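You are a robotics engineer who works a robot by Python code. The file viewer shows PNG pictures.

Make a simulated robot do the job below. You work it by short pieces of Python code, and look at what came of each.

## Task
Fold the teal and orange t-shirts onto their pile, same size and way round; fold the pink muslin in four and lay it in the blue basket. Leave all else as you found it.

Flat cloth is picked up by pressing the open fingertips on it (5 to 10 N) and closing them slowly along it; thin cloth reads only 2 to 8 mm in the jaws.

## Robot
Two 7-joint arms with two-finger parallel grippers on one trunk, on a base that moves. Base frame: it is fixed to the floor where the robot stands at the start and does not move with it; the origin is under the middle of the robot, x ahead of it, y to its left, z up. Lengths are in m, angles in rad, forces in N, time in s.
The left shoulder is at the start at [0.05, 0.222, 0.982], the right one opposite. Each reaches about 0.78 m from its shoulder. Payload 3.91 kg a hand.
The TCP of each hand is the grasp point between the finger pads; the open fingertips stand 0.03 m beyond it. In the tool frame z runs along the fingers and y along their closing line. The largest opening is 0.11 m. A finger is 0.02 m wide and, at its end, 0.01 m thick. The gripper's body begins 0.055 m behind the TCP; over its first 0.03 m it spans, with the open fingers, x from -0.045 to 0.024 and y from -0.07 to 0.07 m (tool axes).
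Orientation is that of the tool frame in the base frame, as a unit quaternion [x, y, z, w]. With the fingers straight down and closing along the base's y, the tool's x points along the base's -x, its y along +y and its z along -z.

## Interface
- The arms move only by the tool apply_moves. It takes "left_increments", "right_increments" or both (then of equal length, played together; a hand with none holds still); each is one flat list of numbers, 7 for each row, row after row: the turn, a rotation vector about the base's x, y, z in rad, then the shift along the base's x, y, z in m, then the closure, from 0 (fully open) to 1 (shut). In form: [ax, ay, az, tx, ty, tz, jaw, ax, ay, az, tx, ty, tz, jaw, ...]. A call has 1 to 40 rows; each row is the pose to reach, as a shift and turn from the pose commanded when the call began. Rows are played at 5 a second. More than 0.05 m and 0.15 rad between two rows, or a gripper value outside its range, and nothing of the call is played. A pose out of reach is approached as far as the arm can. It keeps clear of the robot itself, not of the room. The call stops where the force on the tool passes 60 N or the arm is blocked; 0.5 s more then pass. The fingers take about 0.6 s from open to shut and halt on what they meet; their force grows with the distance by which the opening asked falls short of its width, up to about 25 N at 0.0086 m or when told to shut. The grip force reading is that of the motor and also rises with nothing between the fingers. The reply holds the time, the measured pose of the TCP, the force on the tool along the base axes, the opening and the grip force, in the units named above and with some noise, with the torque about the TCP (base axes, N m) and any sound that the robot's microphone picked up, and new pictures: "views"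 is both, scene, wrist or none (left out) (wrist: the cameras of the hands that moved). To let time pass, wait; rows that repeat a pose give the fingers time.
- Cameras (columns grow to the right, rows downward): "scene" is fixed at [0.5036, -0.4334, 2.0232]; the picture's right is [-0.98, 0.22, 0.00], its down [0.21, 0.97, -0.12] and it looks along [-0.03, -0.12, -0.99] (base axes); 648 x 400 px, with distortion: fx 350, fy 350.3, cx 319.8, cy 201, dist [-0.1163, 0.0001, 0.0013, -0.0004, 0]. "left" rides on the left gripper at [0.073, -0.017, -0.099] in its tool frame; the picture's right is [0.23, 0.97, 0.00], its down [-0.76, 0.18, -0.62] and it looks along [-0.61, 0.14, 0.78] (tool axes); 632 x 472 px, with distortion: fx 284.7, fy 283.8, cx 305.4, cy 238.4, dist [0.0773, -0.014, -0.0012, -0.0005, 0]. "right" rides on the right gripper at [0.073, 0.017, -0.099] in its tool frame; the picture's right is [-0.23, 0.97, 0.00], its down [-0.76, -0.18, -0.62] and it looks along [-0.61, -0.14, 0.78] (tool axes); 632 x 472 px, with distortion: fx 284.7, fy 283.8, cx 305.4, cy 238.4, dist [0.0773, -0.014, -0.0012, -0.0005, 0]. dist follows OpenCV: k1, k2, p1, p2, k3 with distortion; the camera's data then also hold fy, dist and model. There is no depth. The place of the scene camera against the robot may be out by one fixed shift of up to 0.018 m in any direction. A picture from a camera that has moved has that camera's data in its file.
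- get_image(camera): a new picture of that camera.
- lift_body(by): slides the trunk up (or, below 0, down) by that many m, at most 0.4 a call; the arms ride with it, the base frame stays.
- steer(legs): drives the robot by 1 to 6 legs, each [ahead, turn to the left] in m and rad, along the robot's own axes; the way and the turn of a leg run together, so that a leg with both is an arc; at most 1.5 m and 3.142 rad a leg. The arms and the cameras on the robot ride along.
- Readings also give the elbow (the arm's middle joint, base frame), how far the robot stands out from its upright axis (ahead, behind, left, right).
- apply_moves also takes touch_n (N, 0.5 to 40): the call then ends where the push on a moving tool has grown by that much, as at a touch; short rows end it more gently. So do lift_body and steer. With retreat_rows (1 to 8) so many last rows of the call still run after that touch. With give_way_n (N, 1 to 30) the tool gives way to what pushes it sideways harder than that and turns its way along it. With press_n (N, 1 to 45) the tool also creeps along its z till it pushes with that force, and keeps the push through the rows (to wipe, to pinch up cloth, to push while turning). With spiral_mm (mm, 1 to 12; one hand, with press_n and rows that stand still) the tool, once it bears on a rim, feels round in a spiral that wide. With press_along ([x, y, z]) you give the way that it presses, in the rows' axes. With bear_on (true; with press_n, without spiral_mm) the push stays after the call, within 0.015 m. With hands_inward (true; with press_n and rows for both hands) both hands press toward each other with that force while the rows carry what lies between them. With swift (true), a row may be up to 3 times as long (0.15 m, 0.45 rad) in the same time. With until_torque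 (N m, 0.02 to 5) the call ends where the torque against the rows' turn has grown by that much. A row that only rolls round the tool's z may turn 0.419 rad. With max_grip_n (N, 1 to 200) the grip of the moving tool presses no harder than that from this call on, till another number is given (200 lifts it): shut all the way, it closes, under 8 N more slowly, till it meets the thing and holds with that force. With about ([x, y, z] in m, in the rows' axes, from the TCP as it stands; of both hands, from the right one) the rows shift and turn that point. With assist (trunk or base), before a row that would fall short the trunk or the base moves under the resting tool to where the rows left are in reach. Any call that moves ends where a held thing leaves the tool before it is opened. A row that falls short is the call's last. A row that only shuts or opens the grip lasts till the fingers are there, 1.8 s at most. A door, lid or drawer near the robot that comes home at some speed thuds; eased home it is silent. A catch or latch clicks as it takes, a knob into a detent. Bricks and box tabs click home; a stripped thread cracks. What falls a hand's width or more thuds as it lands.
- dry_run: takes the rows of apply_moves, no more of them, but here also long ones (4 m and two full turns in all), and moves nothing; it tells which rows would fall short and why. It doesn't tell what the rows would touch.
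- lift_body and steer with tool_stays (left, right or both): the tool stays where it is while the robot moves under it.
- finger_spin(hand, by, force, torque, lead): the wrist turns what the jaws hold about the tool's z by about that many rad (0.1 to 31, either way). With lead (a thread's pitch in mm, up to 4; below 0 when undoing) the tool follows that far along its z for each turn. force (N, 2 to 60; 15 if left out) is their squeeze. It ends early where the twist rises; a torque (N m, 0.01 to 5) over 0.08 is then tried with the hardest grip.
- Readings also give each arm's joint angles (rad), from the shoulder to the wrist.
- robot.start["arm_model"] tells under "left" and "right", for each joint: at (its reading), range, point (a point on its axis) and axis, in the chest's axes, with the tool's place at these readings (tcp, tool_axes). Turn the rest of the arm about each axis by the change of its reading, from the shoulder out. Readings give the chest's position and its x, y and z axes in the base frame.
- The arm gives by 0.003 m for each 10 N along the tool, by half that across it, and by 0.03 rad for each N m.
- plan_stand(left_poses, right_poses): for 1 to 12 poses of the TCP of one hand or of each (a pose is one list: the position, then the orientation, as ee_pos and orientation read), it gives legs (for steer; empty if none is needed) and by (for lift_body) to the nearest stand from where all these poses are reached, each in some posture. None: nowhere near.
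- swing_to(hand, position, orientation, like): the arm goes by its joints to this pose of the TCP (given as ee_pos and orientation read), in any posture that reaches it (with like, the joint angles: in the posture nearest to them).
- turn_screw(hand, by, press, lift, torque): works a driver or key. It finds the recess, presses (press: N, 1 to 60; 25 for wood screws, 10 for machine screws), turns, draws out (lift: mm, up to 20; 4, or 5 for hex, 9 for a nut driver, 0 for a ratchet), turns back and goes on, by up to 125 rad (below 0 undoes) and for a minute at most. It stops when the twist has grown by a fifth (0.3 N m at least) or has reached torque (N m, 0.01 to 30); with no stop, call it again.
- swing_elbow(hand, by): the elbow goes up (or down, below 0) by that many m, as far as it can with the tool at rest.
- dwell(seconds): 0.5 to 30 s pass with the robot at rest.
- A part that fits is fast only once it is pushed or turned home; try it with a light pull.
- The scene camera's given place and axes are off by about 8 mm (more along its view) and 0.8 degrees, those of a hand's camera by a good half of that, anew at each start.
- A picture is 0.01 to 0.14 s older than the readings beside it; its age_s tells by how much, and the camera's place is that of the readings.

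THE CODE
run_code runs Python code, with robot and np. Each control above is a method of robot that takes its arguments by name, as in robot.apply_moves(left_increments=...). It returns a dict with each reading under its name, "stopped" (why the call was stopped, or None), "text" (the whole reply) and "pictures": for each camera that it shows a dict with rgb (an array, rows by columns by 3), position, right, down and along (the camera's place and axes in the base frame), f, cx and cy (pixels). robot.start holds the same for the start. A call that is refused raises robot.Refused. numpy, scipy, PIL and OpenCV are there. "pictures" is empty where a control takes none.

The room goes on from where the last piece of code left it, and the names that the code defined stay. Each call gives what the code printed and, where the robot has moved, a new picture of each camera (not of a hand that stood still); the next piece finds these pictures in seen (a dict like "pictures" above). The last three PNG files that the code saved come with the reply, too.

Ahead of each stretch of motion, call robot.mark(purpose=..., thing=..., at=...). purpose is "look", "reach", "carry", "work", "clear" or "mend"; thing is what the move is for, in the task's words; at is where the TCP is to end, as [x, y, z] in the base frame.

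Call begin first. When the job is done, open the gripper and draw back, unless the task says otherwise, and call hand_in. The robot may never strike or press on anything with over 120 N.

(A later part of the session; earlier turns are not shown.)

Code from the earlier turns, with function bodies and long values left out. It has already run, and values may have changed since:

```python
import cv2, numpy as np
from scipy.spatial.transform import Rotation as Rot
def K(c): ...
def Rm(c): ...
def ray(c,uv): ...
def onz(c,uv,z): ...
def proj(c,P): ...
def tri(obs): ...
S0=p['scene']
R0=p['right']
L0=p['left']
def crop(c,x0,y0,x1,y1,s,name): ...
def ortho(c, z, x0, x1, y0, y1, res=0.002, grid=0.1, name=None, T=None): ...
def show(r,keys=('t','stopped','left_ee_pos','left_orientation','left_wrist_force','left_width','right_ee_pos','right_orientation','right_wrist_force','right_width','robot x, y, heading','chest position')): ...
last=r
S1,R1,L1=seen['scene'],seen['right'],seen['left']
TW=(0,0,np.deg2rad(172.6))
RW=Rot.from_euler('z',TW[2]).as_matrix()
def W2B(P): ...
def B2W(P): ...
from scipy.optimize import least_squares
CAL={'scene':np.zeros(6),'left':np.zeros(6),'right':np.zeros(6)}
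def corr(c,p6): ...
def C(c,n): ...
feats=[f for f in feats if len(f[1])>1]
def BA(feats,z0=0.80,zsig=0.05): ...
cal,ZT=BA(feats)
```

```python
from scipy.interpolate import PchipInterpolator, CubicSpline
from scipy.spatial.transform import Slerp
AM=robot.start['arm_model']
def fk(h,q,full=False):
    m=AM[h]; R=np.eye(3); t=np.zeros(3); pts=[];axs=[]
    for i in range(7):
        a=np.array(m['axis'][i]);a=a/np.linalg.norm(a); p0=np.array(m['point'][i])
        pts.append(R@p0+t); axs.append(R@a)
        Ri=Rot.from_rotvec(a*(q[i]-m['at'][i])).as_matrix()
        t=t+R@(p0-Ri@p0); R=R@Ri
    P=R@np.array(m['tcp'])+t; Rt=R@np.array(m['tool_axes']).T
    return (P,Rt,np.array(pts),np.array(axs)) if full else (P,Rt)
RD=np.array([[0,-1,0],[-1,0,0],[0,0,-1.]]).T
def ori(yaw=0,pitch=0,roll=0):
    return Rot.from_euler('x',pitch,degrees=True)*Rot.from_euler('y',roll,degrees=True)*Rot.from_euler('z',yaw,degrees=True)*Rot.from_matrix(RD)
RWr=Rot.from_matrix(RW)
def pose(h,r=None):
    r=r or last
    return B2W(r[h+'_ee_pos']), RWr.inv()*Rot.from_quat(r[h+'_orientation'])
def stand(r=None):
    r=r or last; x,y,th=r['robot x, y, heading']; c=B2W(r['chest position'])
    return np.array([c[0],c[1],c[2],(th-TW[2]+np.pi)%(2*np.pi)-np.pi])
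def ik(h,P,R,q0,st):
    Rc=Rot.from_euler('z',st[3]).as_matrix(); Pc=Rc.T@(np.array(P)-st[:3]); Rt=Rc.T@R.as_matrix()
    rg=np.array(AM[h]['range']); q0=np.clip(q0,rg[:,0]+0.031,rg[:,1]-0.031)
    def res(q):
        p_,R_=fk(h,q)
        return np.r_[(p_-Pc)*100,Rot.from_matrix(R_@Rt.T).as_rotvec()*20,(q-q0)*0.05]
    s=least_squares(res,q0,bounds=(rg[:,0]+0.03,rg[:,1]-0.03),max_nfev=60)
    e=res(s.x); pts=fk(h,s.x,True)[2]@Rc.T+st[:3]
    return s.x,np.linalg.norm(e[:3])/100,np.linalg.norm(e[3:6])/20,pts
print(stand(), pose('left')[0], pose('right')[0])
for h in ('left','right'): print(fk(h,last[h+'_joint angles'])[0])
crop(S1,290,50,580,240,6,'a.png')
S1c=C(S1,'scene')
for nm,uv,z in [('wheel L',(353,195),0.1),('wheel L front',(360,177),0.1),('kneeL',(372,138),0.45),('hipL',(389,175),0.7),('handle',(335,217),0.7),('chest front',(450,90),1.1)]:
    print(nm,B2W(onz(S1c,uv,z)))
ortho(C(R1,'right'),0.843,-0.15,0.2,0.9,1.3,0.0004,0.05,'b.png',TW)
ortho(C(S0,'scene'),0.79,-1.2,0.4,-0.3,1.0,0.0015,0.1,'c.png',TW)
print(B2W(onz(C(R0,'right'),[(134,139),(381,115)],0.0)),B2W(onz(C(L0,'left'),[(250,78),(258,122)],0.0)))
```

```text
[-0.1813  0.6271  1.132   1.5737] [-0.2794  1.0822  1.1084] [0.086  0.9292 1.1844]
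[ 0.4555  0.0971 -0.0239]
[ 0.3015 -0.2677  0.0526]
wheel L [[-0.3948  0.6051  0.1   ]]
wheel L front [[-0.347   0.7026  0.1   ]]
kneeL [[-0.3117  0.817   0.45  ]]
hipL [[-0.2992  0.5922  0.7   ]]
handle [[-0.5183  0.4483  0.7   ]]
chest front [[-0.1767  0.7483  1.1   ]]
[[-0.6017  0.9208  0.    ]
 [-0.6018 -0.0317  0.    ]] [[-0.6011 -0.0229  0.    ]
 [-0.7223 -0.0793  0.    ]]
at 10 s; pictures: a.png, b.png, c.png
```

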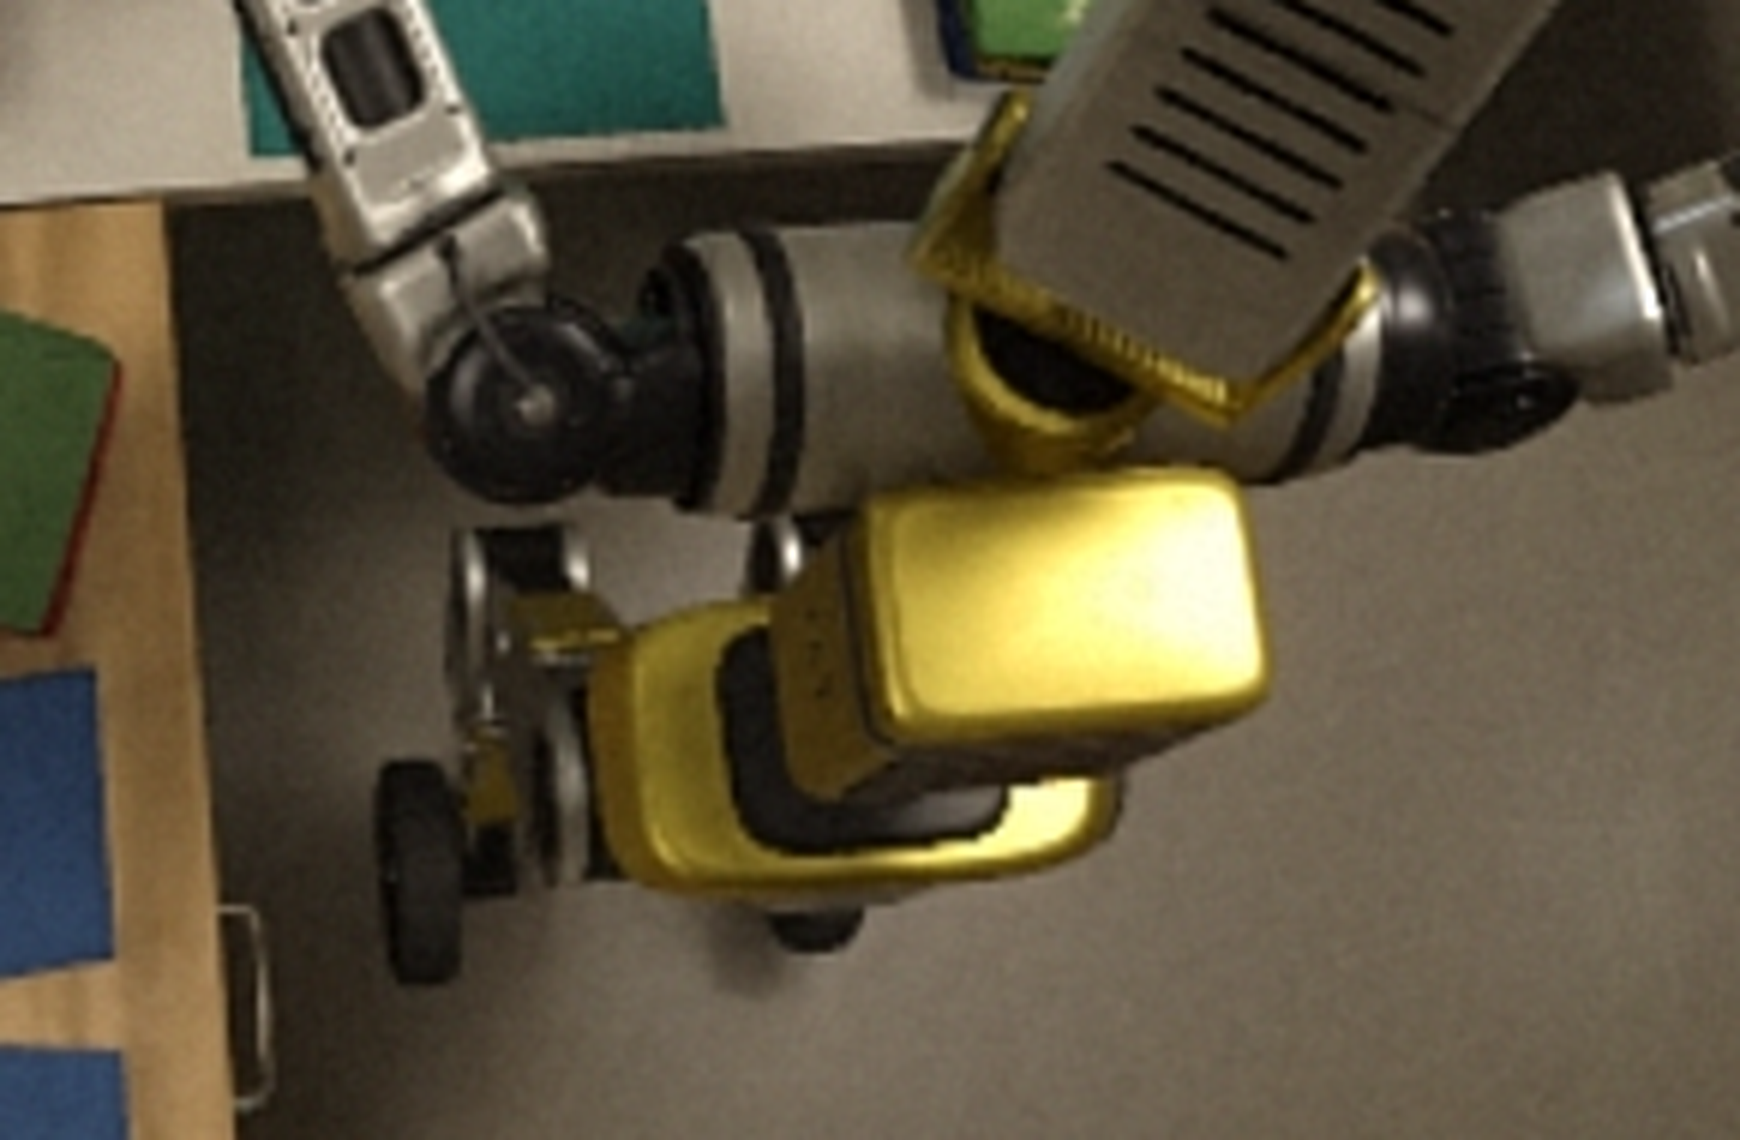

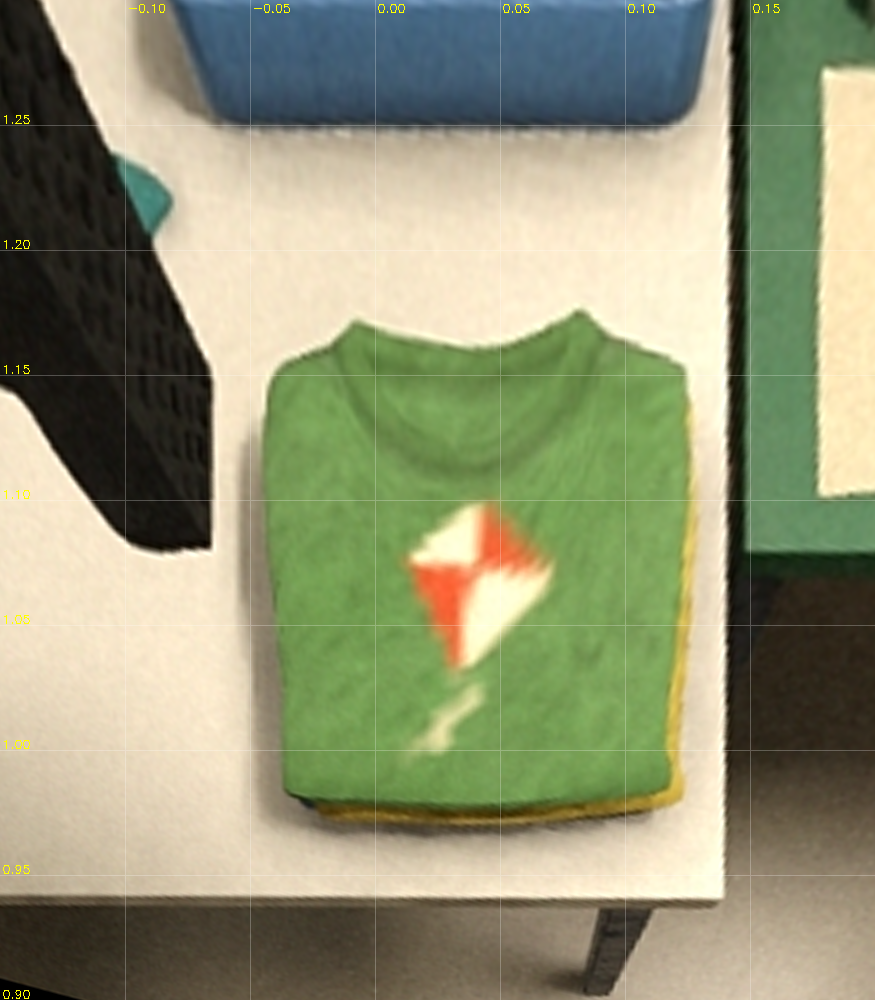

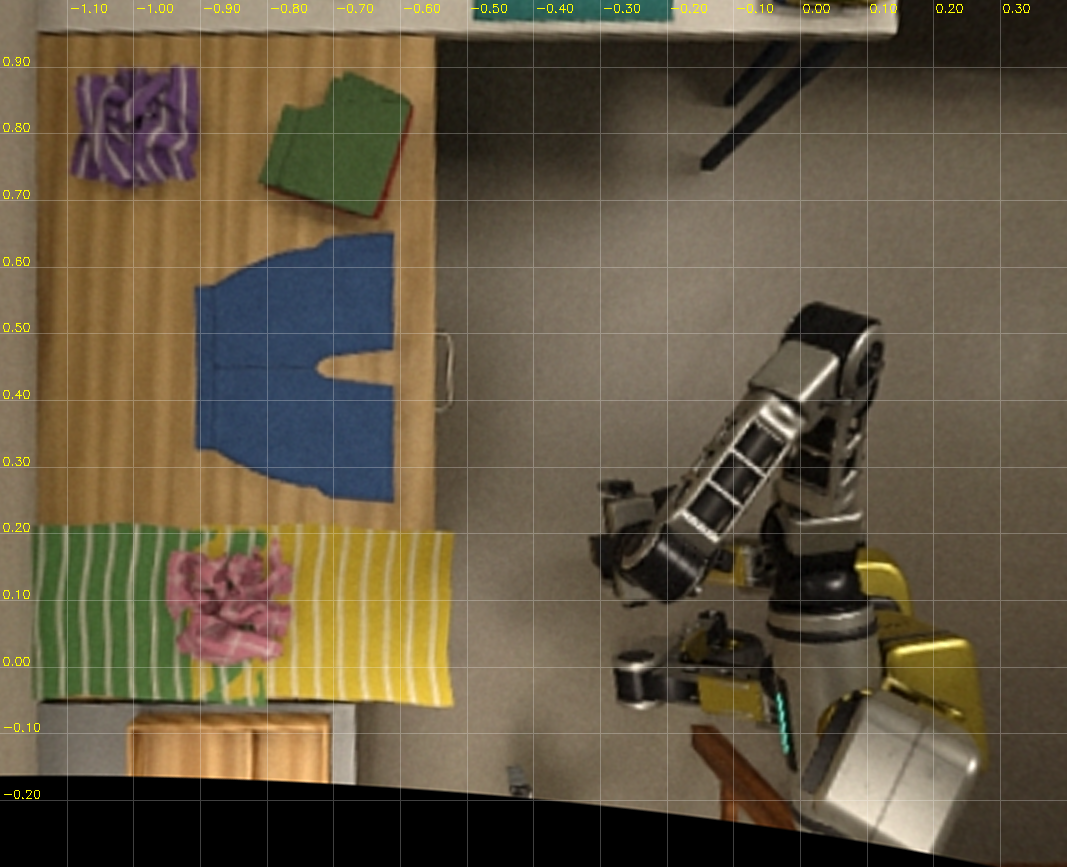

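```python
for z in (0.55,0.6,0.65,0.7,0.75,0.8):
    print(z,B2W(onz(S1c,[(396.7,183.3),(476.7,185),(410,150),(396,156),(435,198)],z))[:,:2].round(3).tolist())
st=np.array([-0.29,0.755,1.132,np.pi/2])
def iktest(h,lst,st,q=None,verbose=True):
    q=np.array(last[h+'_joint angles']) if q is None else q
    Pp,Rp=None,None
    for P,R in lst:
        if Pp is not None:
            sl=Slerp([0,1],Rot.concatenate([Rp,R]))
            for s in (0.25,0.5,0.75):
                q,_,_,_=ik(h,Pp+(np.array(P)-Pp)*s,sl(s),q,st)
        q,ep,er,pts=ik(h,P,R,q,st); Pp,Rp=np.array(P),R
        if verbose: print(h,np.round(P,3),'q',q.round(2),'err %.3f %.2f'%(ep,er),'elbow',pts[3].round(2))
    return q
for h,x,s in (('left',-0.463,-1),('right',-0.213,1)):
    P0,R0_=pose(h); P0=P0+np.array([-0.109,0.128,0])
    for yaw in (s*90,-s*90):
        print('yaw',yaw)
        iktest(h,[(P0,R0_),([x,1.25,0.98],ori(yaw*0.6)),([x,1.305,0.82],ori(yaw)),([x,1.33,1.0],ori(yaw,25)),([x,1.42,1.15],ori(yaw,50)),([x,1.25,0.97],ori(yaw,45)),([x,1.04,0.82],ori(yaw,35))],st)
```

```text
0.55 [[-0.241, 0.581], [0.106, 0.548], [-0.168, 0.722], [-0.232, 0.7], [-0.084, 0.506]]
0.6 [[-0.252, 0.574], [0.083, 0.541], [-0.181, 0.709], [-0.243, 0.688], [-0.1, 0.501]]
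0.65 [[-0.263, 0.566], [0.061, 0.534], [-0.194, 0.697], [-0.253, 0.676], [-0.116, 0.496]]
0.7 [[-0.273, 0.558], [0.039, 0.528], [-0.207, 0.684], [-0.264, 0.664], [-0.132, 0.49]]
0.75 [[-0.284, 0.55], [0.016, 0.521], [-0.22, 0.671], [-0.275, 0.653], [-0.148, 0.485]]
0.8 [[-0.294, 0.542], [-0.006, 0.515], [-0.233, 0.659], [-0.286, 0.641], [-0.164, 0.48]]
yaw -90
left [-0.388  1.21   1.108] q [ 2.02  0.46 -1.66  1.5   1.97 -1.71  1.05] err 0.000 0.00 elbow [-0.63  1.05  1.25]
left [-0.463  1.25   0.98 ] q [ 1.77  0.64 -1.73  1.53  1.73 -1.53 -0.06] err 0.000 0.00 elbow [-0.67  1.05  1.18]
left [-0.463  1.305  0.82 ] q [ 1.46  0.44 -1.81  1.12  1.6  -1.27 -0.88] err 0.000 0.00 elbow [-0.62  1.08  1.1 ]
left [-0.463  1.33   1.   ] q [ 1.78  0.63 -1.74  1.53  1.39 -1.26 -0.63] err 0.000 0.00 elbow [-0.67  1.05  1.18]
left [-0.463  1.42   1.15 ] q [ 1.92  0.53 -1.68  1.29  1.21 -1.11 -0.7 ] err 0.000 0.00 elbow [-0.65  1.06  1.22]
left [-0.463  1.25   0.97 ] q [ 1.71  0.87 -1.84  2.14  0.77 -1.23 -0.09] err 0.000 0.00 elbow [-0.73  1.01  1.16]
left [-0.463  1.04   0.82 ] q [ 0.8   0.94 -1.68  2.48  0.1  -1.56  0.06] err 0.019 0.03 elbow [-0.74  0.94  1.  ]
yaw 90
left [-0.388  1.21   1.108] q [ 2.02  0.46 -1.66  1.5   1.97 -1.71  1.05] err 0.000 0.00 elbow [-0.63  1.05  1.25]
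left [-0.463  1.25   0.98 ] q [ 1.86  0.62 -1.87  1.53  1.81 -1.45  1.81] err 0.000 0.00 elbow [-0.67  1.05  1.2 ]
left [-0.463  1.305  0.82 ] q [ 1.54  0.42 -1.98  1.12  1.73 -1.18  2.25] err 0.000 0.00 elbow [-0.62  1.08  1.12]
left [-0.463  1.33   1.   ] q [ 1.91  0.61 -1.93  1.54  1.5  -1.15  2.53] err 0.000 0.00 elbow [-0.67  1.05  1.21]
left [-0.463  1.42   1.15 ] q [ 2.04  0.51 -1.87  1.29  1.33 -1.01  2.48] err 0.000 0.00 elbow [-0.64  1.05  1.25]
left [-0.463  1.25   0.97 ] q [ 1.56  0.89 -1.66  2.14  0.74 -1.3   2.97] err 0.000 0.00 elbow [-0.73  1.01  1.13]
left [-0.463  1.04   0.82 ] q [ 0.15  0.84 -1.02  2.48 -0.03 -1.58  2.78] err 0.019 0.03 elbow [-0.72  0.85  0.92]
yaw 90
right [-0.023  1.057  1.184] q [-0.12  2.22  0.7   1.99 -0.76  1.71 -2.39] err 0.000 0.00 elbow [0.16 0.84 1.32]
right [-0.213  1.25   0.98 ] q [-1.12  2.54  1.13  1.78 -1.3   1.14 -2.97] err 0.047 0.21 elbow [0.09 1.04 1.23]
right [-0.213  1.305  0.82 ] q [-1.12  2.54  0.65  1.96 -2.02  0.49 -2.97] err 0.115 0.52 elbow [0.09 1.04 1.23]
right [-0.213  1.33   1.   ] q [-1.12  2.54  1.02  1.92 -2.1   0.87 -2.97] err 0.052 0.38 elbow [0.09 1.04 1.23]
right [-0.213  1.42   1.15 ] q [-1.07  2.54  1.13  1.73 -2.42  0.79 -2.97] err 0.061 0.40 elbow [0.09 1.03 1.25]
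right [-0.213  1.25   0.97 ] q [-1.12  2.54  1.01  2.12 -2.27  1.02 -2.96] err 0.029 0.11 elbow [0.09 1.04 1.23]
right [-0.213  1.04   0.82 ] q [-1.12  2.54  0.6   2.48 -2.52  0.83 -2.55] err 0.075 0.31 elbow [0.09 1.04 1.23]
yaw -90
right [-0.023  1.057  1.184] q [-0.12  2.22  0.7   1.99 -0.76  1.71 -2.39] err 0.000 0.00 elbow [0.16 0.84 1.32]
right [-0.213  1.25   0.98 ] q [-1.12  2.54  1.12  1.75 -1.25  1.14 -1.17] err 0.047 0.20 elbow [0.09 1.04 1.23]
right [-0.213  1.305  0.82 ] q [-1.12  2.54  0.72  1.79 -1.32  0.62 -0.61] err 0.121 0.34 elbow [0.09 1.04 1.23]
right [-0.213  1.33   1.   ] q [-1.12  2.54  1.11  1.74 -1.66  0.93 -0.42] err 0.051 0.19 elbow [0.09 1.04 1.23]
right [-0.213  1.42   1.15 ] q [-1.12  2.54  1.32  1.57 -1.98  0.89 -0.45] err 0.060 0.22 elbow [0.09 1.04 1.24]
right [-0.213  1.25   0.97 ] q [-1.12  2.54  1.01  2.12 -2.27  1.02  0.18] err 0.029 0.11 elbow [0.09 1.04 1.23]
right [-0.213  1.04   0.82 ] q [-1.12  2.54  0.6   2.48 -2.52  0.82  0.59] err 0.075 0.31 elbow [0.09 1.04 1.23]
at 10 s; pictures: none, as the robot has not moved
```

```python
def mark(purpose,thing,atW): robot.mark(purpose=purpose,thing=thing,at=[float(v) for v in W2B(atW)])
def brief(r):
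    s='t=%s stopped=%s'%(r['t'],r['stopped'])
    for h in ('left','right'):
        P,R=pose(h,r); zz=R.as_matrix()
        s+='\n %s P=%s z=%s y=%s F=%s w=%.4f gf=%s q=%s'%(h,P.round(4),zz[:,2].round(2),zz[:,1].round(2),B2W(r[h+'_wrist_force']).round(1),r[h+'_width'],r[h+'_finger_force'],np.round(r[h+'_joint angles'],2))
    std=('t:','left_','right_','trunk travel','robot x','stands out','chest ')
    extra=[l for l in r['text'].split('\n') if not l.startswith(std)]
    print(s,'\n stand',stand(r).round(3),' '.join(extra))
def goto_stand(x,y,hd=np.pi/2):
    s=stand(); d=np.array([x,y])-s[:2]; a=np.arctan2(d[1],d[0])
    w=lambda v:(v+np.pi)%(2*np.pi)-np.pi
    return [[0,float(w(a-s[3]))],[float(np.linalg.norm(d)),0],[0,float(w(hd-a))]]
st=np.array([-0.29,0.735,1.132,np.pi/2])
qL=np.array([1.77,0.64,-1.73,1.53,1.73,-1.53,-0.06])
q=iktest('right',[([-0.19,1.22,1.05],ori(54)),([-0.213,1.305,0.82],ori(90)),([-0.213,1.42,1.15],ori(90,50)),([-0.213,1.04,0.82],ori(90,20))],st,qL)
qR,ep,er,_=ik('right',[-0.19,1.22,1.05],ori(54),qL,st)
legs=goto_stand(-0.29,0.735); print(legs)
assert ep<0.002
mark('reach','teal t-shirt',[-0.213,1.305,0.82])
last=robot.steer(legs=legs); brief(last)
```

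```text
right [-0.19  1.22  1.05] q [ 1.88  0.44 -1.66  1.45  1.84 -1.64  0.06] err 0.000 0.00 elbow [0.04 1.05 1.21]
right [-0.213  1.305  0.82 ] q [ 1.43  0.12 -1.79  0.81  1.63 -1.3  -0.87] err 0.000 0.00 elbow [-0.05  1.08  1.09]
right [-0.213  1.42   1.15 ] q [ 1.94  0.22 -1.74  1.03  1.25 -1.09 -0.64] err 0.000 0.00 elbow [-0.02  1.06  1.23]
right [-0.213  1.04   0.82 ] q [ 1.49  0.44 -2.07  2.31  0.81 -1.39  0.47] err 0.000 0.00 elbow [0.04 1.06 1.1 ]
[[0, 0.7861451486468538], [0.15319584890511423, 0], [0, -0.7890958400893306]]
t=15.2 stopped=None
 left P=[-0.3907  1.1901  1.1084] z=[-0. -0. -1.] y=[-1.   -0.01  0.  ] F=[0.7 1.1 0.6] w=0.1100 gf=0.0 q=[ 2.02  0.45 -1.66  1.5   1.97 -1.71  1.05]
 right P=[-0.0244  1.0388  1.1844] z=[-0.  0. -1.] y=[-1.   -0.01  0.  ] F=[ 2.1 -0.6  1.2] w=0.1100 gf=0.0 q=[-0.11  2.21  0.7   1.99 -0.76  1.72 -2.38] 
 stand [-0.29   0.735  1.132  1.581]
at 15 s; pictures: scene, right, left
```

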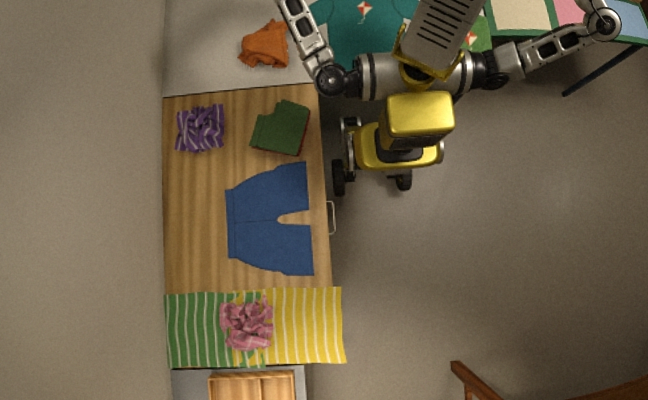

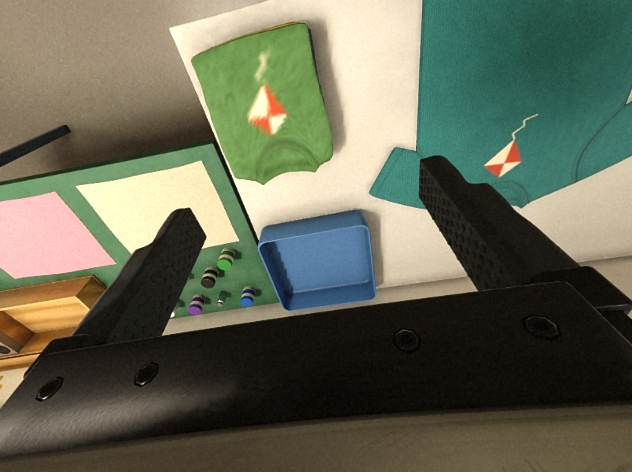

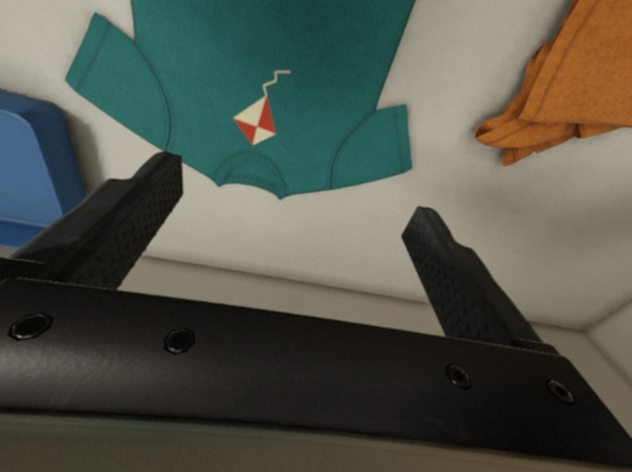

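```python
from scipy.spatial.transform import RotationSpline
JAW={'left':0.0,'right':0.0}
def jw(width): return float(np.clip(1-width/0.11,0,1))
def sample(wps,v=0.04,w=0.12,n=None,ease=2.0):
    """wps: {hand:[(P,R,jaw),...]}, same count; returns {hand:[(P,R,jaw) per row]}"""
    full={h:[pose(h)+(JAW[h],)]+[(np.array(a,float),b,c) for a,b,c in l] for h,l in wps.items()}
    m=len(next(iter(full.values()))); cost=np.zeros(m-1)
    for l in full.values():
        for i in range(m-1):
            cost[i]=max(cost[i],np.linalg.norm(l[i+1][0]-l[i][0])/v,(l[i+1][1]*l[i][1].inv()).magnitude()/w,abs(l[i+1][2]-l[i][2])/0.35,0.3)
    s=np.r_[0,np.cumsum(cost)]
    N=n or int(np.ceil(s[-1]+ease))
    while True:
        t=(np.arange(N)+0.5); vel=np.minimum(1,np.minimum(t,N-t)/max(ease,1e-6)); u=np.cumsum(vel); u=u/u[-1]*s[-1]
        out={}; ok=True
        for h,l in full.items():
            P=PchipInterpolator(s,np.array([a[0] for a in l]))(u)
            rv=np.array([(a[1]*l[0][1].inv()).as_rotvec() for a in l])
            R=Rot.from_rotvec(PchipInterpolator(s,rv)(u))*l[0][1]
            J=np.clip(np.interp(u,s,[a[2] for a in l]),0,1)
            out[h]=[(P[i],R[i],float(J[i])) for i in range(N)]
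            prev=l[0]
            for a in out[h]:
                if np.linalg.norm(a[0]-prev[0])>max(0.049,v*1.25 if v>0.05 else 0) or (a[1]*prev[1].inv()).magnitude()>max(0.147,w*1.25 if w>0.15 else 0): ok=False
                prev=a
        if ok: return out
        N+=1
def torows(h,l,start=None):
    P0,R0=start or pose(h); o=[]
    for P,R,j in l:
        o+=list(W2B((R*R0.inv()).as_rotvec()))+list(W2B(P-P0))+[j]
    return [float(x) for x in o]
def dry(tr):
    r=robot.dry_run(**{h+'_increments':torows(h,l[:40]) for h,l in tr.items()}); print('DRY:',r['text']); return r
PICS=[]
def play(tr,quiet=False,**kw):
    global last
    N=len(next(iter(tr.values()))); starts={h:None for h in tr}
    for i in range(0,N,40):
        last=robot.apply_moves(**{h+'_increments':torows(h,l[i:i+40],starts[h]) for h,l in tr.items()},**kw)
        for h,l in tr.items(): JAW[h]=l[i:i+40][-1][2]; starts[h]=l[i:i+40][-1][:2]
        if last['stopped']: break
    if not quiet: brief(last)
    return last
def move(wps,v=0.04,w=0.12,n=None,ease=2.0,check=True,quiet=False,**kw):
    tr=sample(wps,v,w,n,ease)
    if check: dry(tr)
    return play(tr,quiet,**kw)
def topose(P,R): return dict(position=[float(x) for x in W2B(P)],orientation=[float(x) for x in (RWr*R).as_quat()])
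mark('reach','teal t-shirt',[-0.213,1.30,0.835])
try:
    last=robot.swing_to(hand='right',**topose([-0.15,1.2,1.07],ori(45)),like=[float(x) for x in qR]); brief(last)
except robot.Refused as e: print('refused',e)
ortho(C(seen['left'],'left'),0.79,-0.9,0.0,0.9,1.6,0.0008,0.05,'a.png',TW);
```

```text
t=21.3 stopped=None
 left P=[-0.3903  1.19    1.1085] z=[-0. -0. -1.] y=[-1.   -0.01  0.  ] F=[ 1.2 -0.   0.7] w=0.1100 gf=0.1 q=[ 2.03  0.45 -1.67  1.5   1.97 -1.71  1.05]
 right P=[-0.1491  1.2002  1.0698] z=[ 0.  0. -1.] y=[-0.71 -0.71 -0.  ] F=[ 0.9  0.1 -0.2] w=0.1100 gf=0.0 q=[ 1.88  0.6  -1.58  1.58  1.83 -1.73  0.23] 
 stand [-0.29   0.735  1.132  1.581]
at 21 s; pictures: scene, right, a.png
```

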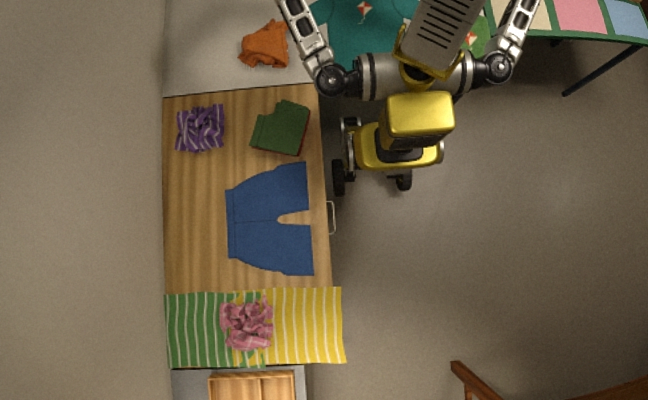

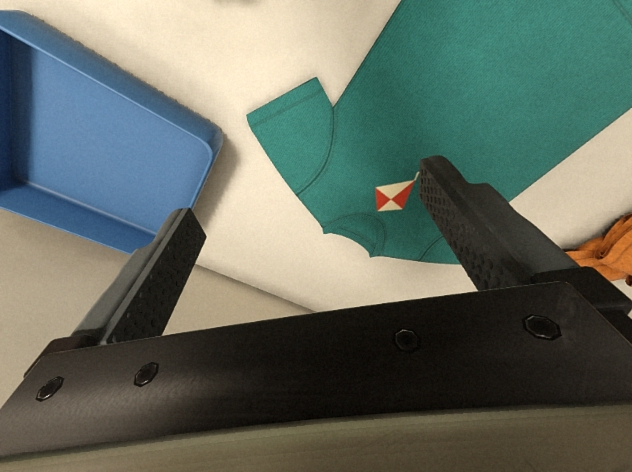

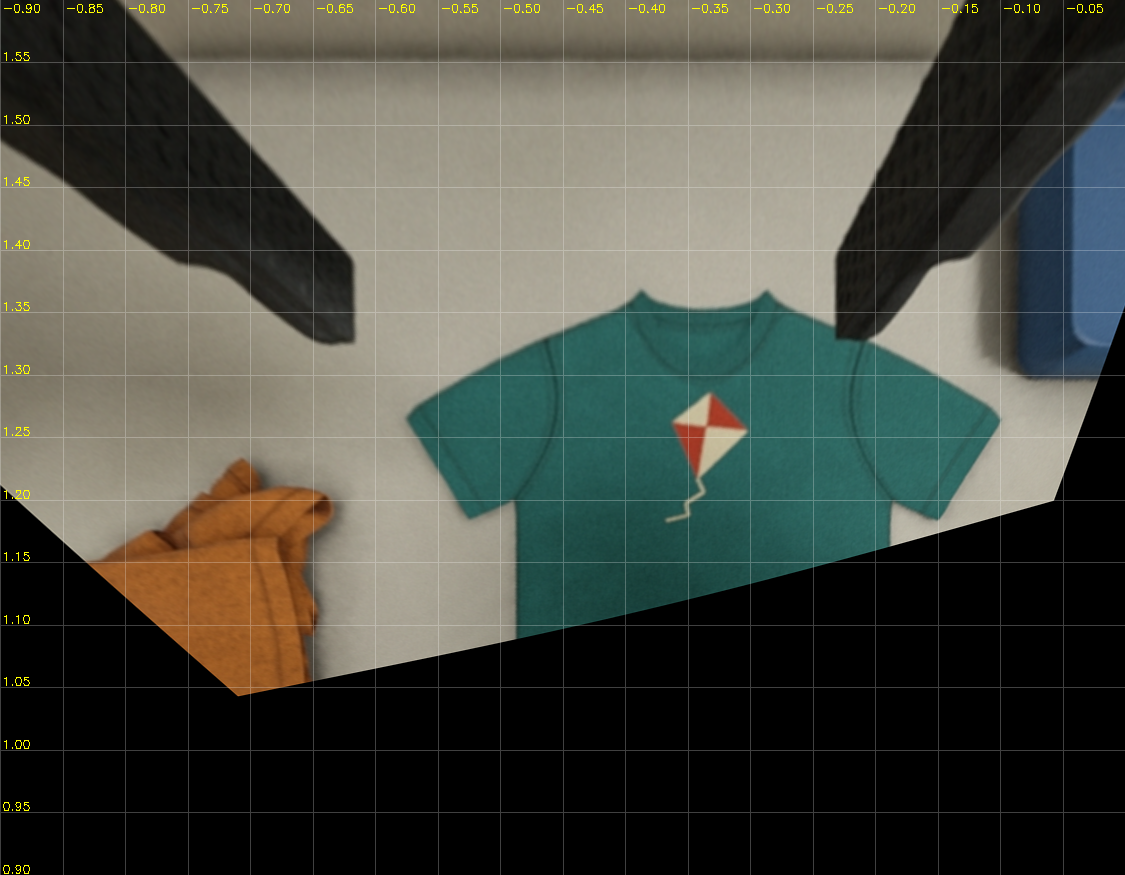

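```python
j=jw(0.036)
move({'left':[([-0.458,1.285,0.93],ori(-75),j),([-0.463,1.302,0.835],ori(-90),j)],
      'right':[([-0.203,1.285,0.93],ori(82),j),([-0.213,1.302,0.835],ori(90),j)]});
```

```text
DRY: every row is in reach
t=25.0 stopped=None
 left P=[-0.4633  1.3023  0.835 ] z=[ 0.  0. -1.] y=[-0.  1.  0.] F=[-0.1 -0.7  1.6] w=0.0361 gf=0.1 q=[ 1.46  0.39 -1.75  1.01  1.6  -1.32 -0.95]
 right P=[-0.214   1.301   0.8352] z=[ 0. -0. -1.] y=[ 0. -1.  0.] F=[1.3 1.4 0.8] w=0.0357 gf=0.1 q=[ 1.43  0.17 -1.72  0.89  1.57 -1.36 -0.83] 
 stand [-0.29   0.735  1.131  1.581] left joints allow a turn about the tool's z of: [1.92, -3.84] right joints allow a turn about the tool's z of: [3.84, -2.094]
at 25 s; pictures: scene, right, left
```

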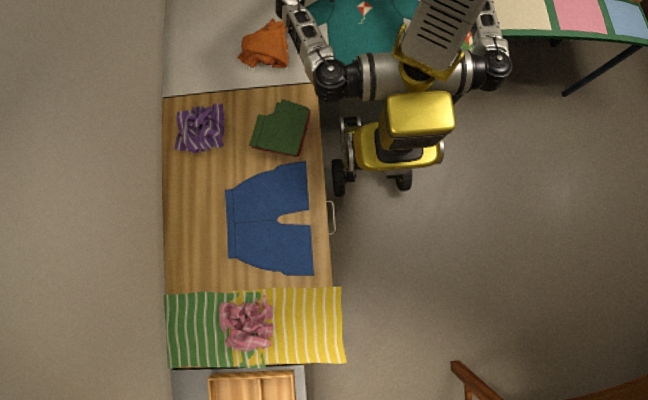

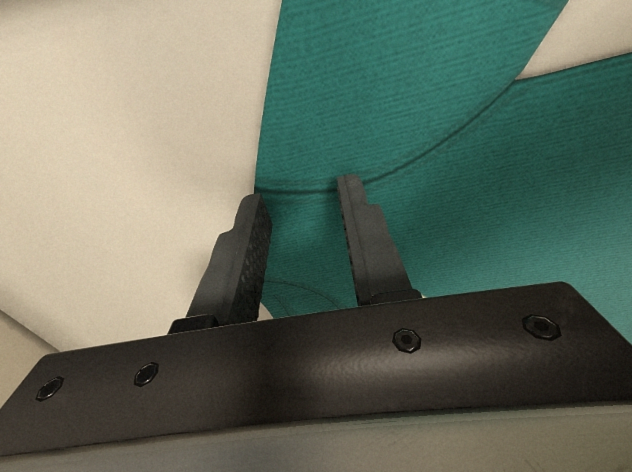

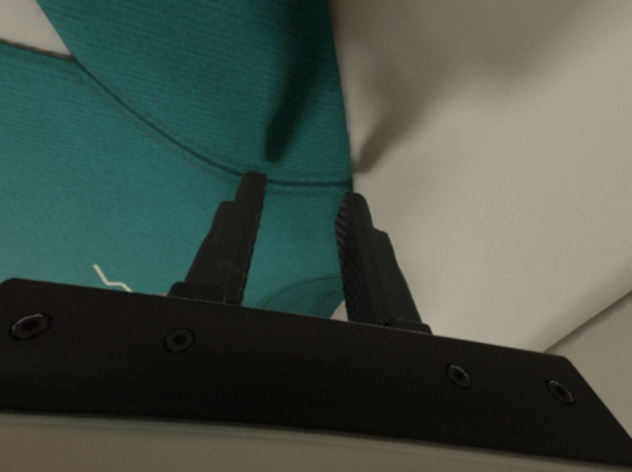

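```python
def pinch(hands,press=7,wait=8,close=7,shift=None,**kw):
    global last
    args={}
    for h in hands:
        j0=JAW[h]; rows=[]
        sh=np.zeros(3) if not shift or h not in shift else W2B(shift[h])
        for i in range(wait): rows+=[0,0,0,0,0,0,j0]
        for i in range(close):
            f=(i+1)/close; rows+=[0,0,0]+[float(x) for x in sh*f]+[float(j0+(1-j0)*f)]
        rows+=[0,0,0]+[float(x) for x in sh]+[1.0]
        args[h+'_increments']=rows; JAW[h]=1.0
    last=robot.apply_moves(press_n=press,**args,**kw); brief(last); return last
pinch(['left','right'],7,9,8);
```

```text
t=34.7 stopped=None
 left P=[-0.4628  1.3014  0.8121] z=[-0.  0. -1.] y=[-0.  1.  0.] F=[-1.2  0.   7. ] w=0.0000 gf=19.3 q=[ 1.41  0.37 -1.75  0.97  1.57 -1.29 -0.96]
 right P=[-0.214   1.3017  0.8125] z=[ 0. -0. -1.] y=[ 0. -1.  0.] F=[-0.2  1.2  6.6] w=0.0000 gf=19.9 q=[ 1.38  0.14 -1.71  0.83  1.54 -1.33 -0.86] 
 stand [-0.29   0.734  1.131  1.581] left joints allow a turn about the tool's z of: [1.92, -3.84] right joints allow a turn about the tool's z of: [3.84, -2.094]
at 35 s; pictures: scene, right, left
```

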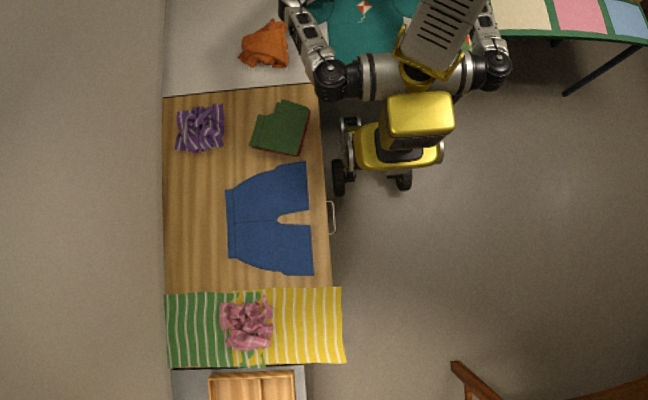

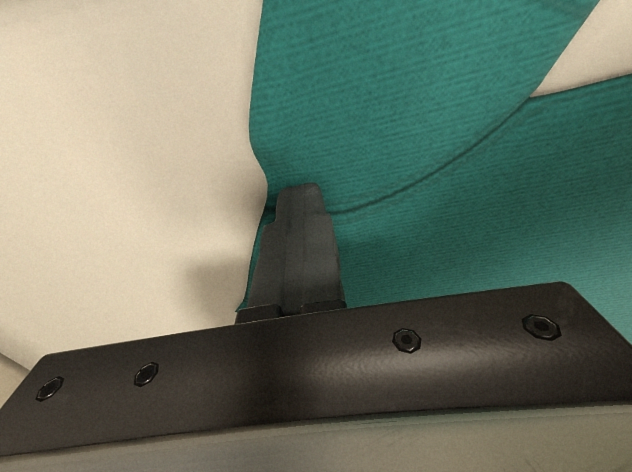

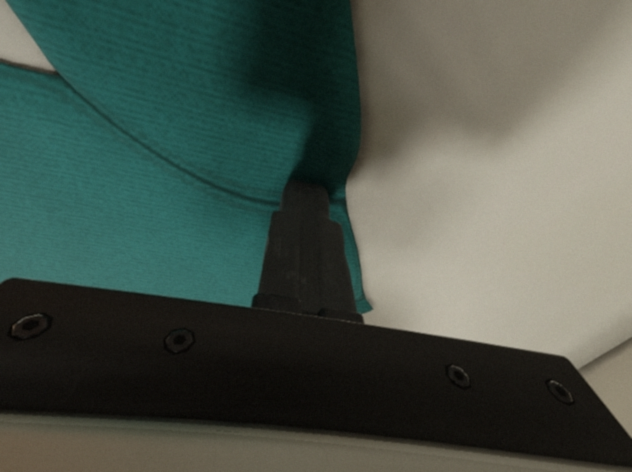

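```python
mark('work','teal t-shirt',[-0.213,1.42,1.15])
move({'left':[([-0.463,1.30,0.90],ori(-90,8),1)],'right':[([-0.213,1.30,0.90],ori(90,8),1)]},v=0.025,check=False);
```

```text
t=36.4 stopped=None
 left P=[-0.4629  1.2997  0.8973] z=[ 0.    0.14 -0.99] y=[-0.    0.99  0.14] F=[ 0.2 -0.7 -0.6] w=0.0000 gf=19.0 q=[ 1.57  0.51 -1.74  1.28  1.52 -1.31 -0.8 ]
 right P=[-0.2128  1.2994  0.8967] z=[-0.    0.14 -0.99] y=[-0.   -0.99 -0.14] F=[0.7 0.1 1.1] w=0.0000 gf=19.6 q=[ 1.54  0.3  -1.7   1.18  1.48 -1.35 -0.66] 
 stand [-0.29   0.735  1.132  1.581] left joints allow a turn about the tool's z of: [2.094, -3.84] right joints allow a turn about the tool's z of: [3.665, -2.269]
at 36 s; pictures: scene, right, left
```

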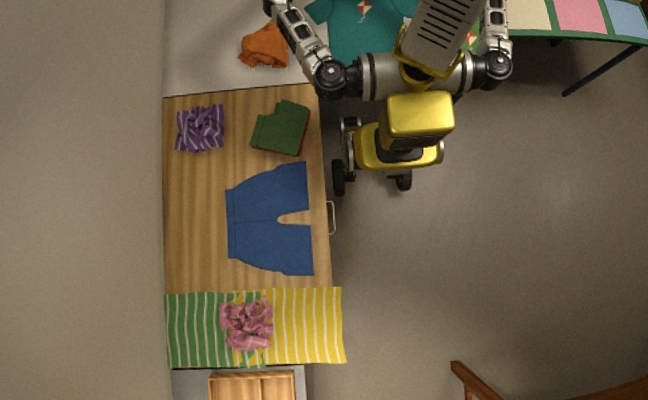

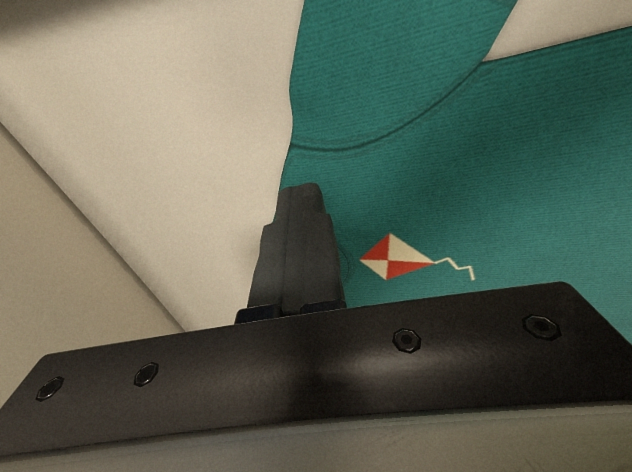

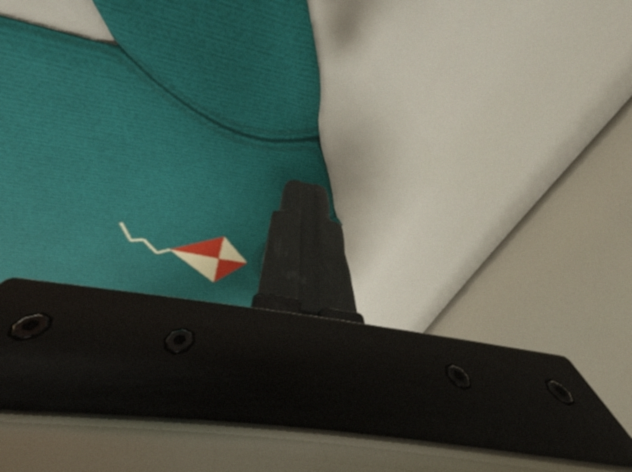

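```python
ZT=0.786
def omap(n,x0,x1,y0,y1,name,res=0.0007,z=None,c=None,grid=0.05):
    return ortho(C(c or seen[n],n),z or ZT,x0,x1,y0,y1,res,grid,name,TW)
omap('left',-0.6,-0.1,1.05,1.45,'a.png',0.0005); omap('right',-0.6,-0.1,1.05,1.45,'b.png',0.0005);
```

```text
at 36 s; pictures: a.png, b.png
```

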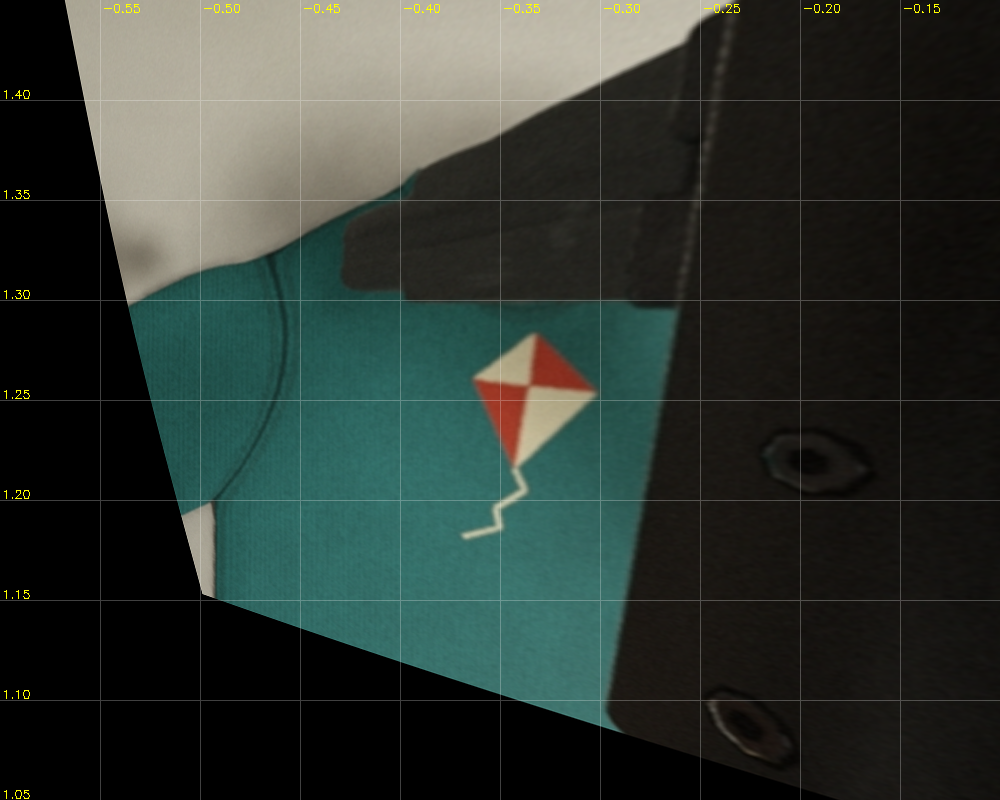

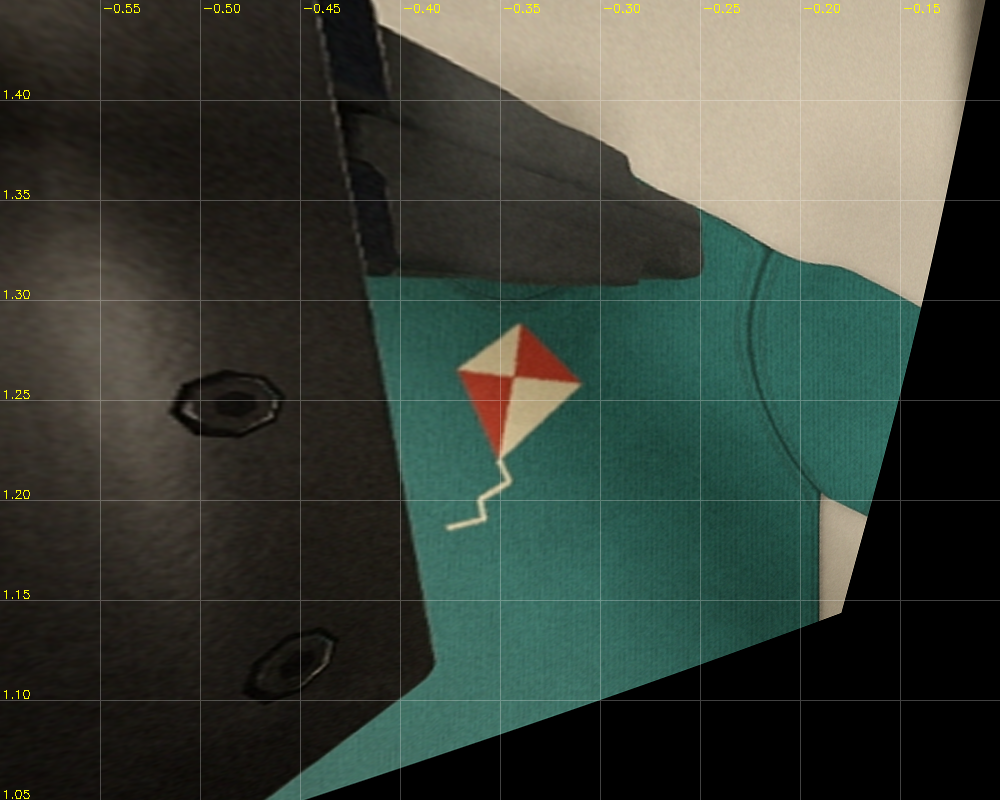

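```python
HIST=[]
def keep(tag=''):
    for n in ('left','right','scene'):
        if n in seen: HIST.append((tag,n,seen[n]))
keep('failed pinch')
mark('mend','teal t-shirt',[-0.213,1.27,0.813])
j=jw(0.076)
move({'left':[([-0.463,1.278,0.86],ori(-90),j),([-0.463,1.271,0.823],ori(-90),j)],
      'right':[([-0.213,1.278,0.86],ori(90),j),([-0.213,1.271,0.823],ori(90),j)]},v=0.025,check=False,quiet=True)
pinch(['left','right'],8,4,12);
```

```text
t=51.6 stopped=None
 left P=[-0.4628  1.2719  0.8121] z=[-0. -0. -1.] y=[-0.  1. -0.] F=[-0.5 -0.7  7.7] w=0.0042 gf=25.3 q=[ 1.4   0.46 -1.74  1.18  1.52 -1.29 -0.84]
 right P=[-0.2131  1.2715  0.8124] z=[-0.01 -0.   -1.  ] y=[ 0. -1.  0.] F=[ 0.6 -0.   7.8] w=0.0063 gf=2.4 q=[ 1.38  0.25 -1.7   1.08  1.49 -1.33 -0.72] 
 stand [-0.29   0.734  1.132  1.581] left joints allow a turn about the tool's z of: [2.094, -3.84] right joints allow a turn about the tool's z of: [3.665, -2.269]
at 52 s; pictures: scene, right, left
```

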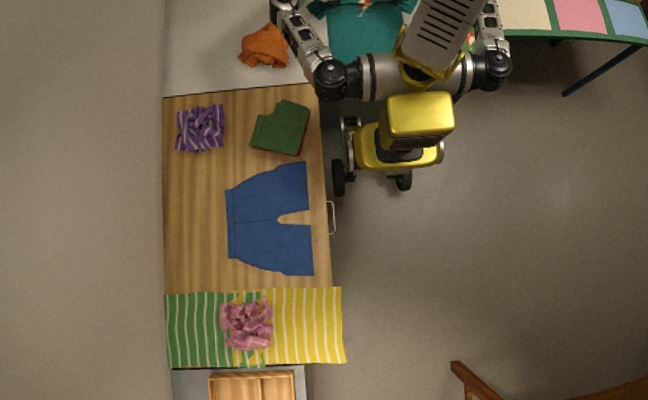

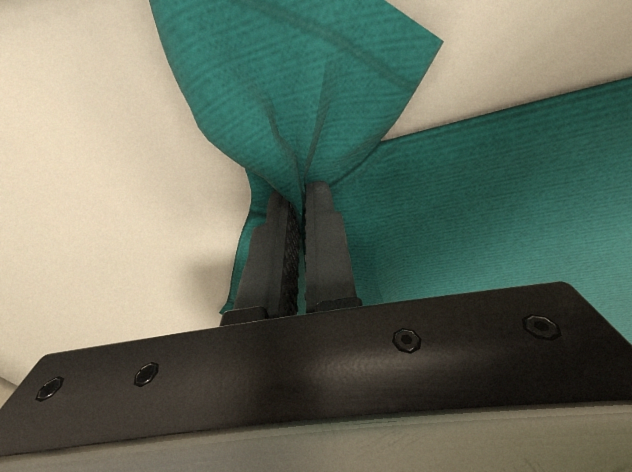

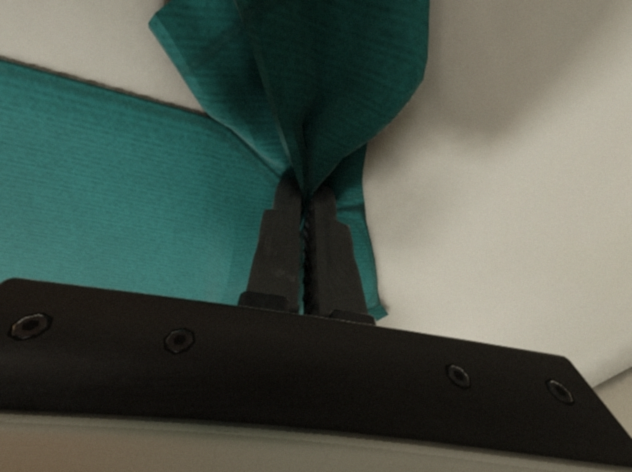

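```python
keep('pinch2')
mark('work','teal t-shirt',[-0.213,1.30,1.0])
move({'left':[([-0.463,1.272,0.822],ori(-90),1),([-0.463,1.275,0.88],ori(-90,4),1),([-0.463,1.30,1.0],ori(-90,20),1)],
      'right':[([-0.213,1.272,0.822],ori(90),1),([-0.213,1.275,0.88],ori(90,4),1),([-0.213,1.30,1.0],ori(90,20),1)]},v=0.025,check=False);
```

```text
t=54.2 stopped=None
 left P=[-0.4638  1.2997  0.9958] z=[ 0.    0.34 -0.94] y=[-0.    0.94  0.34] F=[ 0.4 -2.2 -1. ] w=0.0042 gf=25.2 q=[ 1.71  0.62 -1.64  1.49  1.42 -1.37 -0.68]
 right P=[-0.2125  1.2998  0.9961] z=[ 0.    0.34 -0.94] y=[ 0.   -0.94 -0.34] F=[0.4 0.6 0.5] w=0.0038 gf=24.7 q=[ 1.7   0.39 -1.62  1.41  1.38 -1.41 -0.52] 
 stand [-0.29   0.735  1.133  1.581] left joints allow a turn about the tool's z of: [2.269, -3.665] right joints allow a turn about the tool's z of: [4.014, -2.443]
at 54 s; pictures: scene, right, left
```

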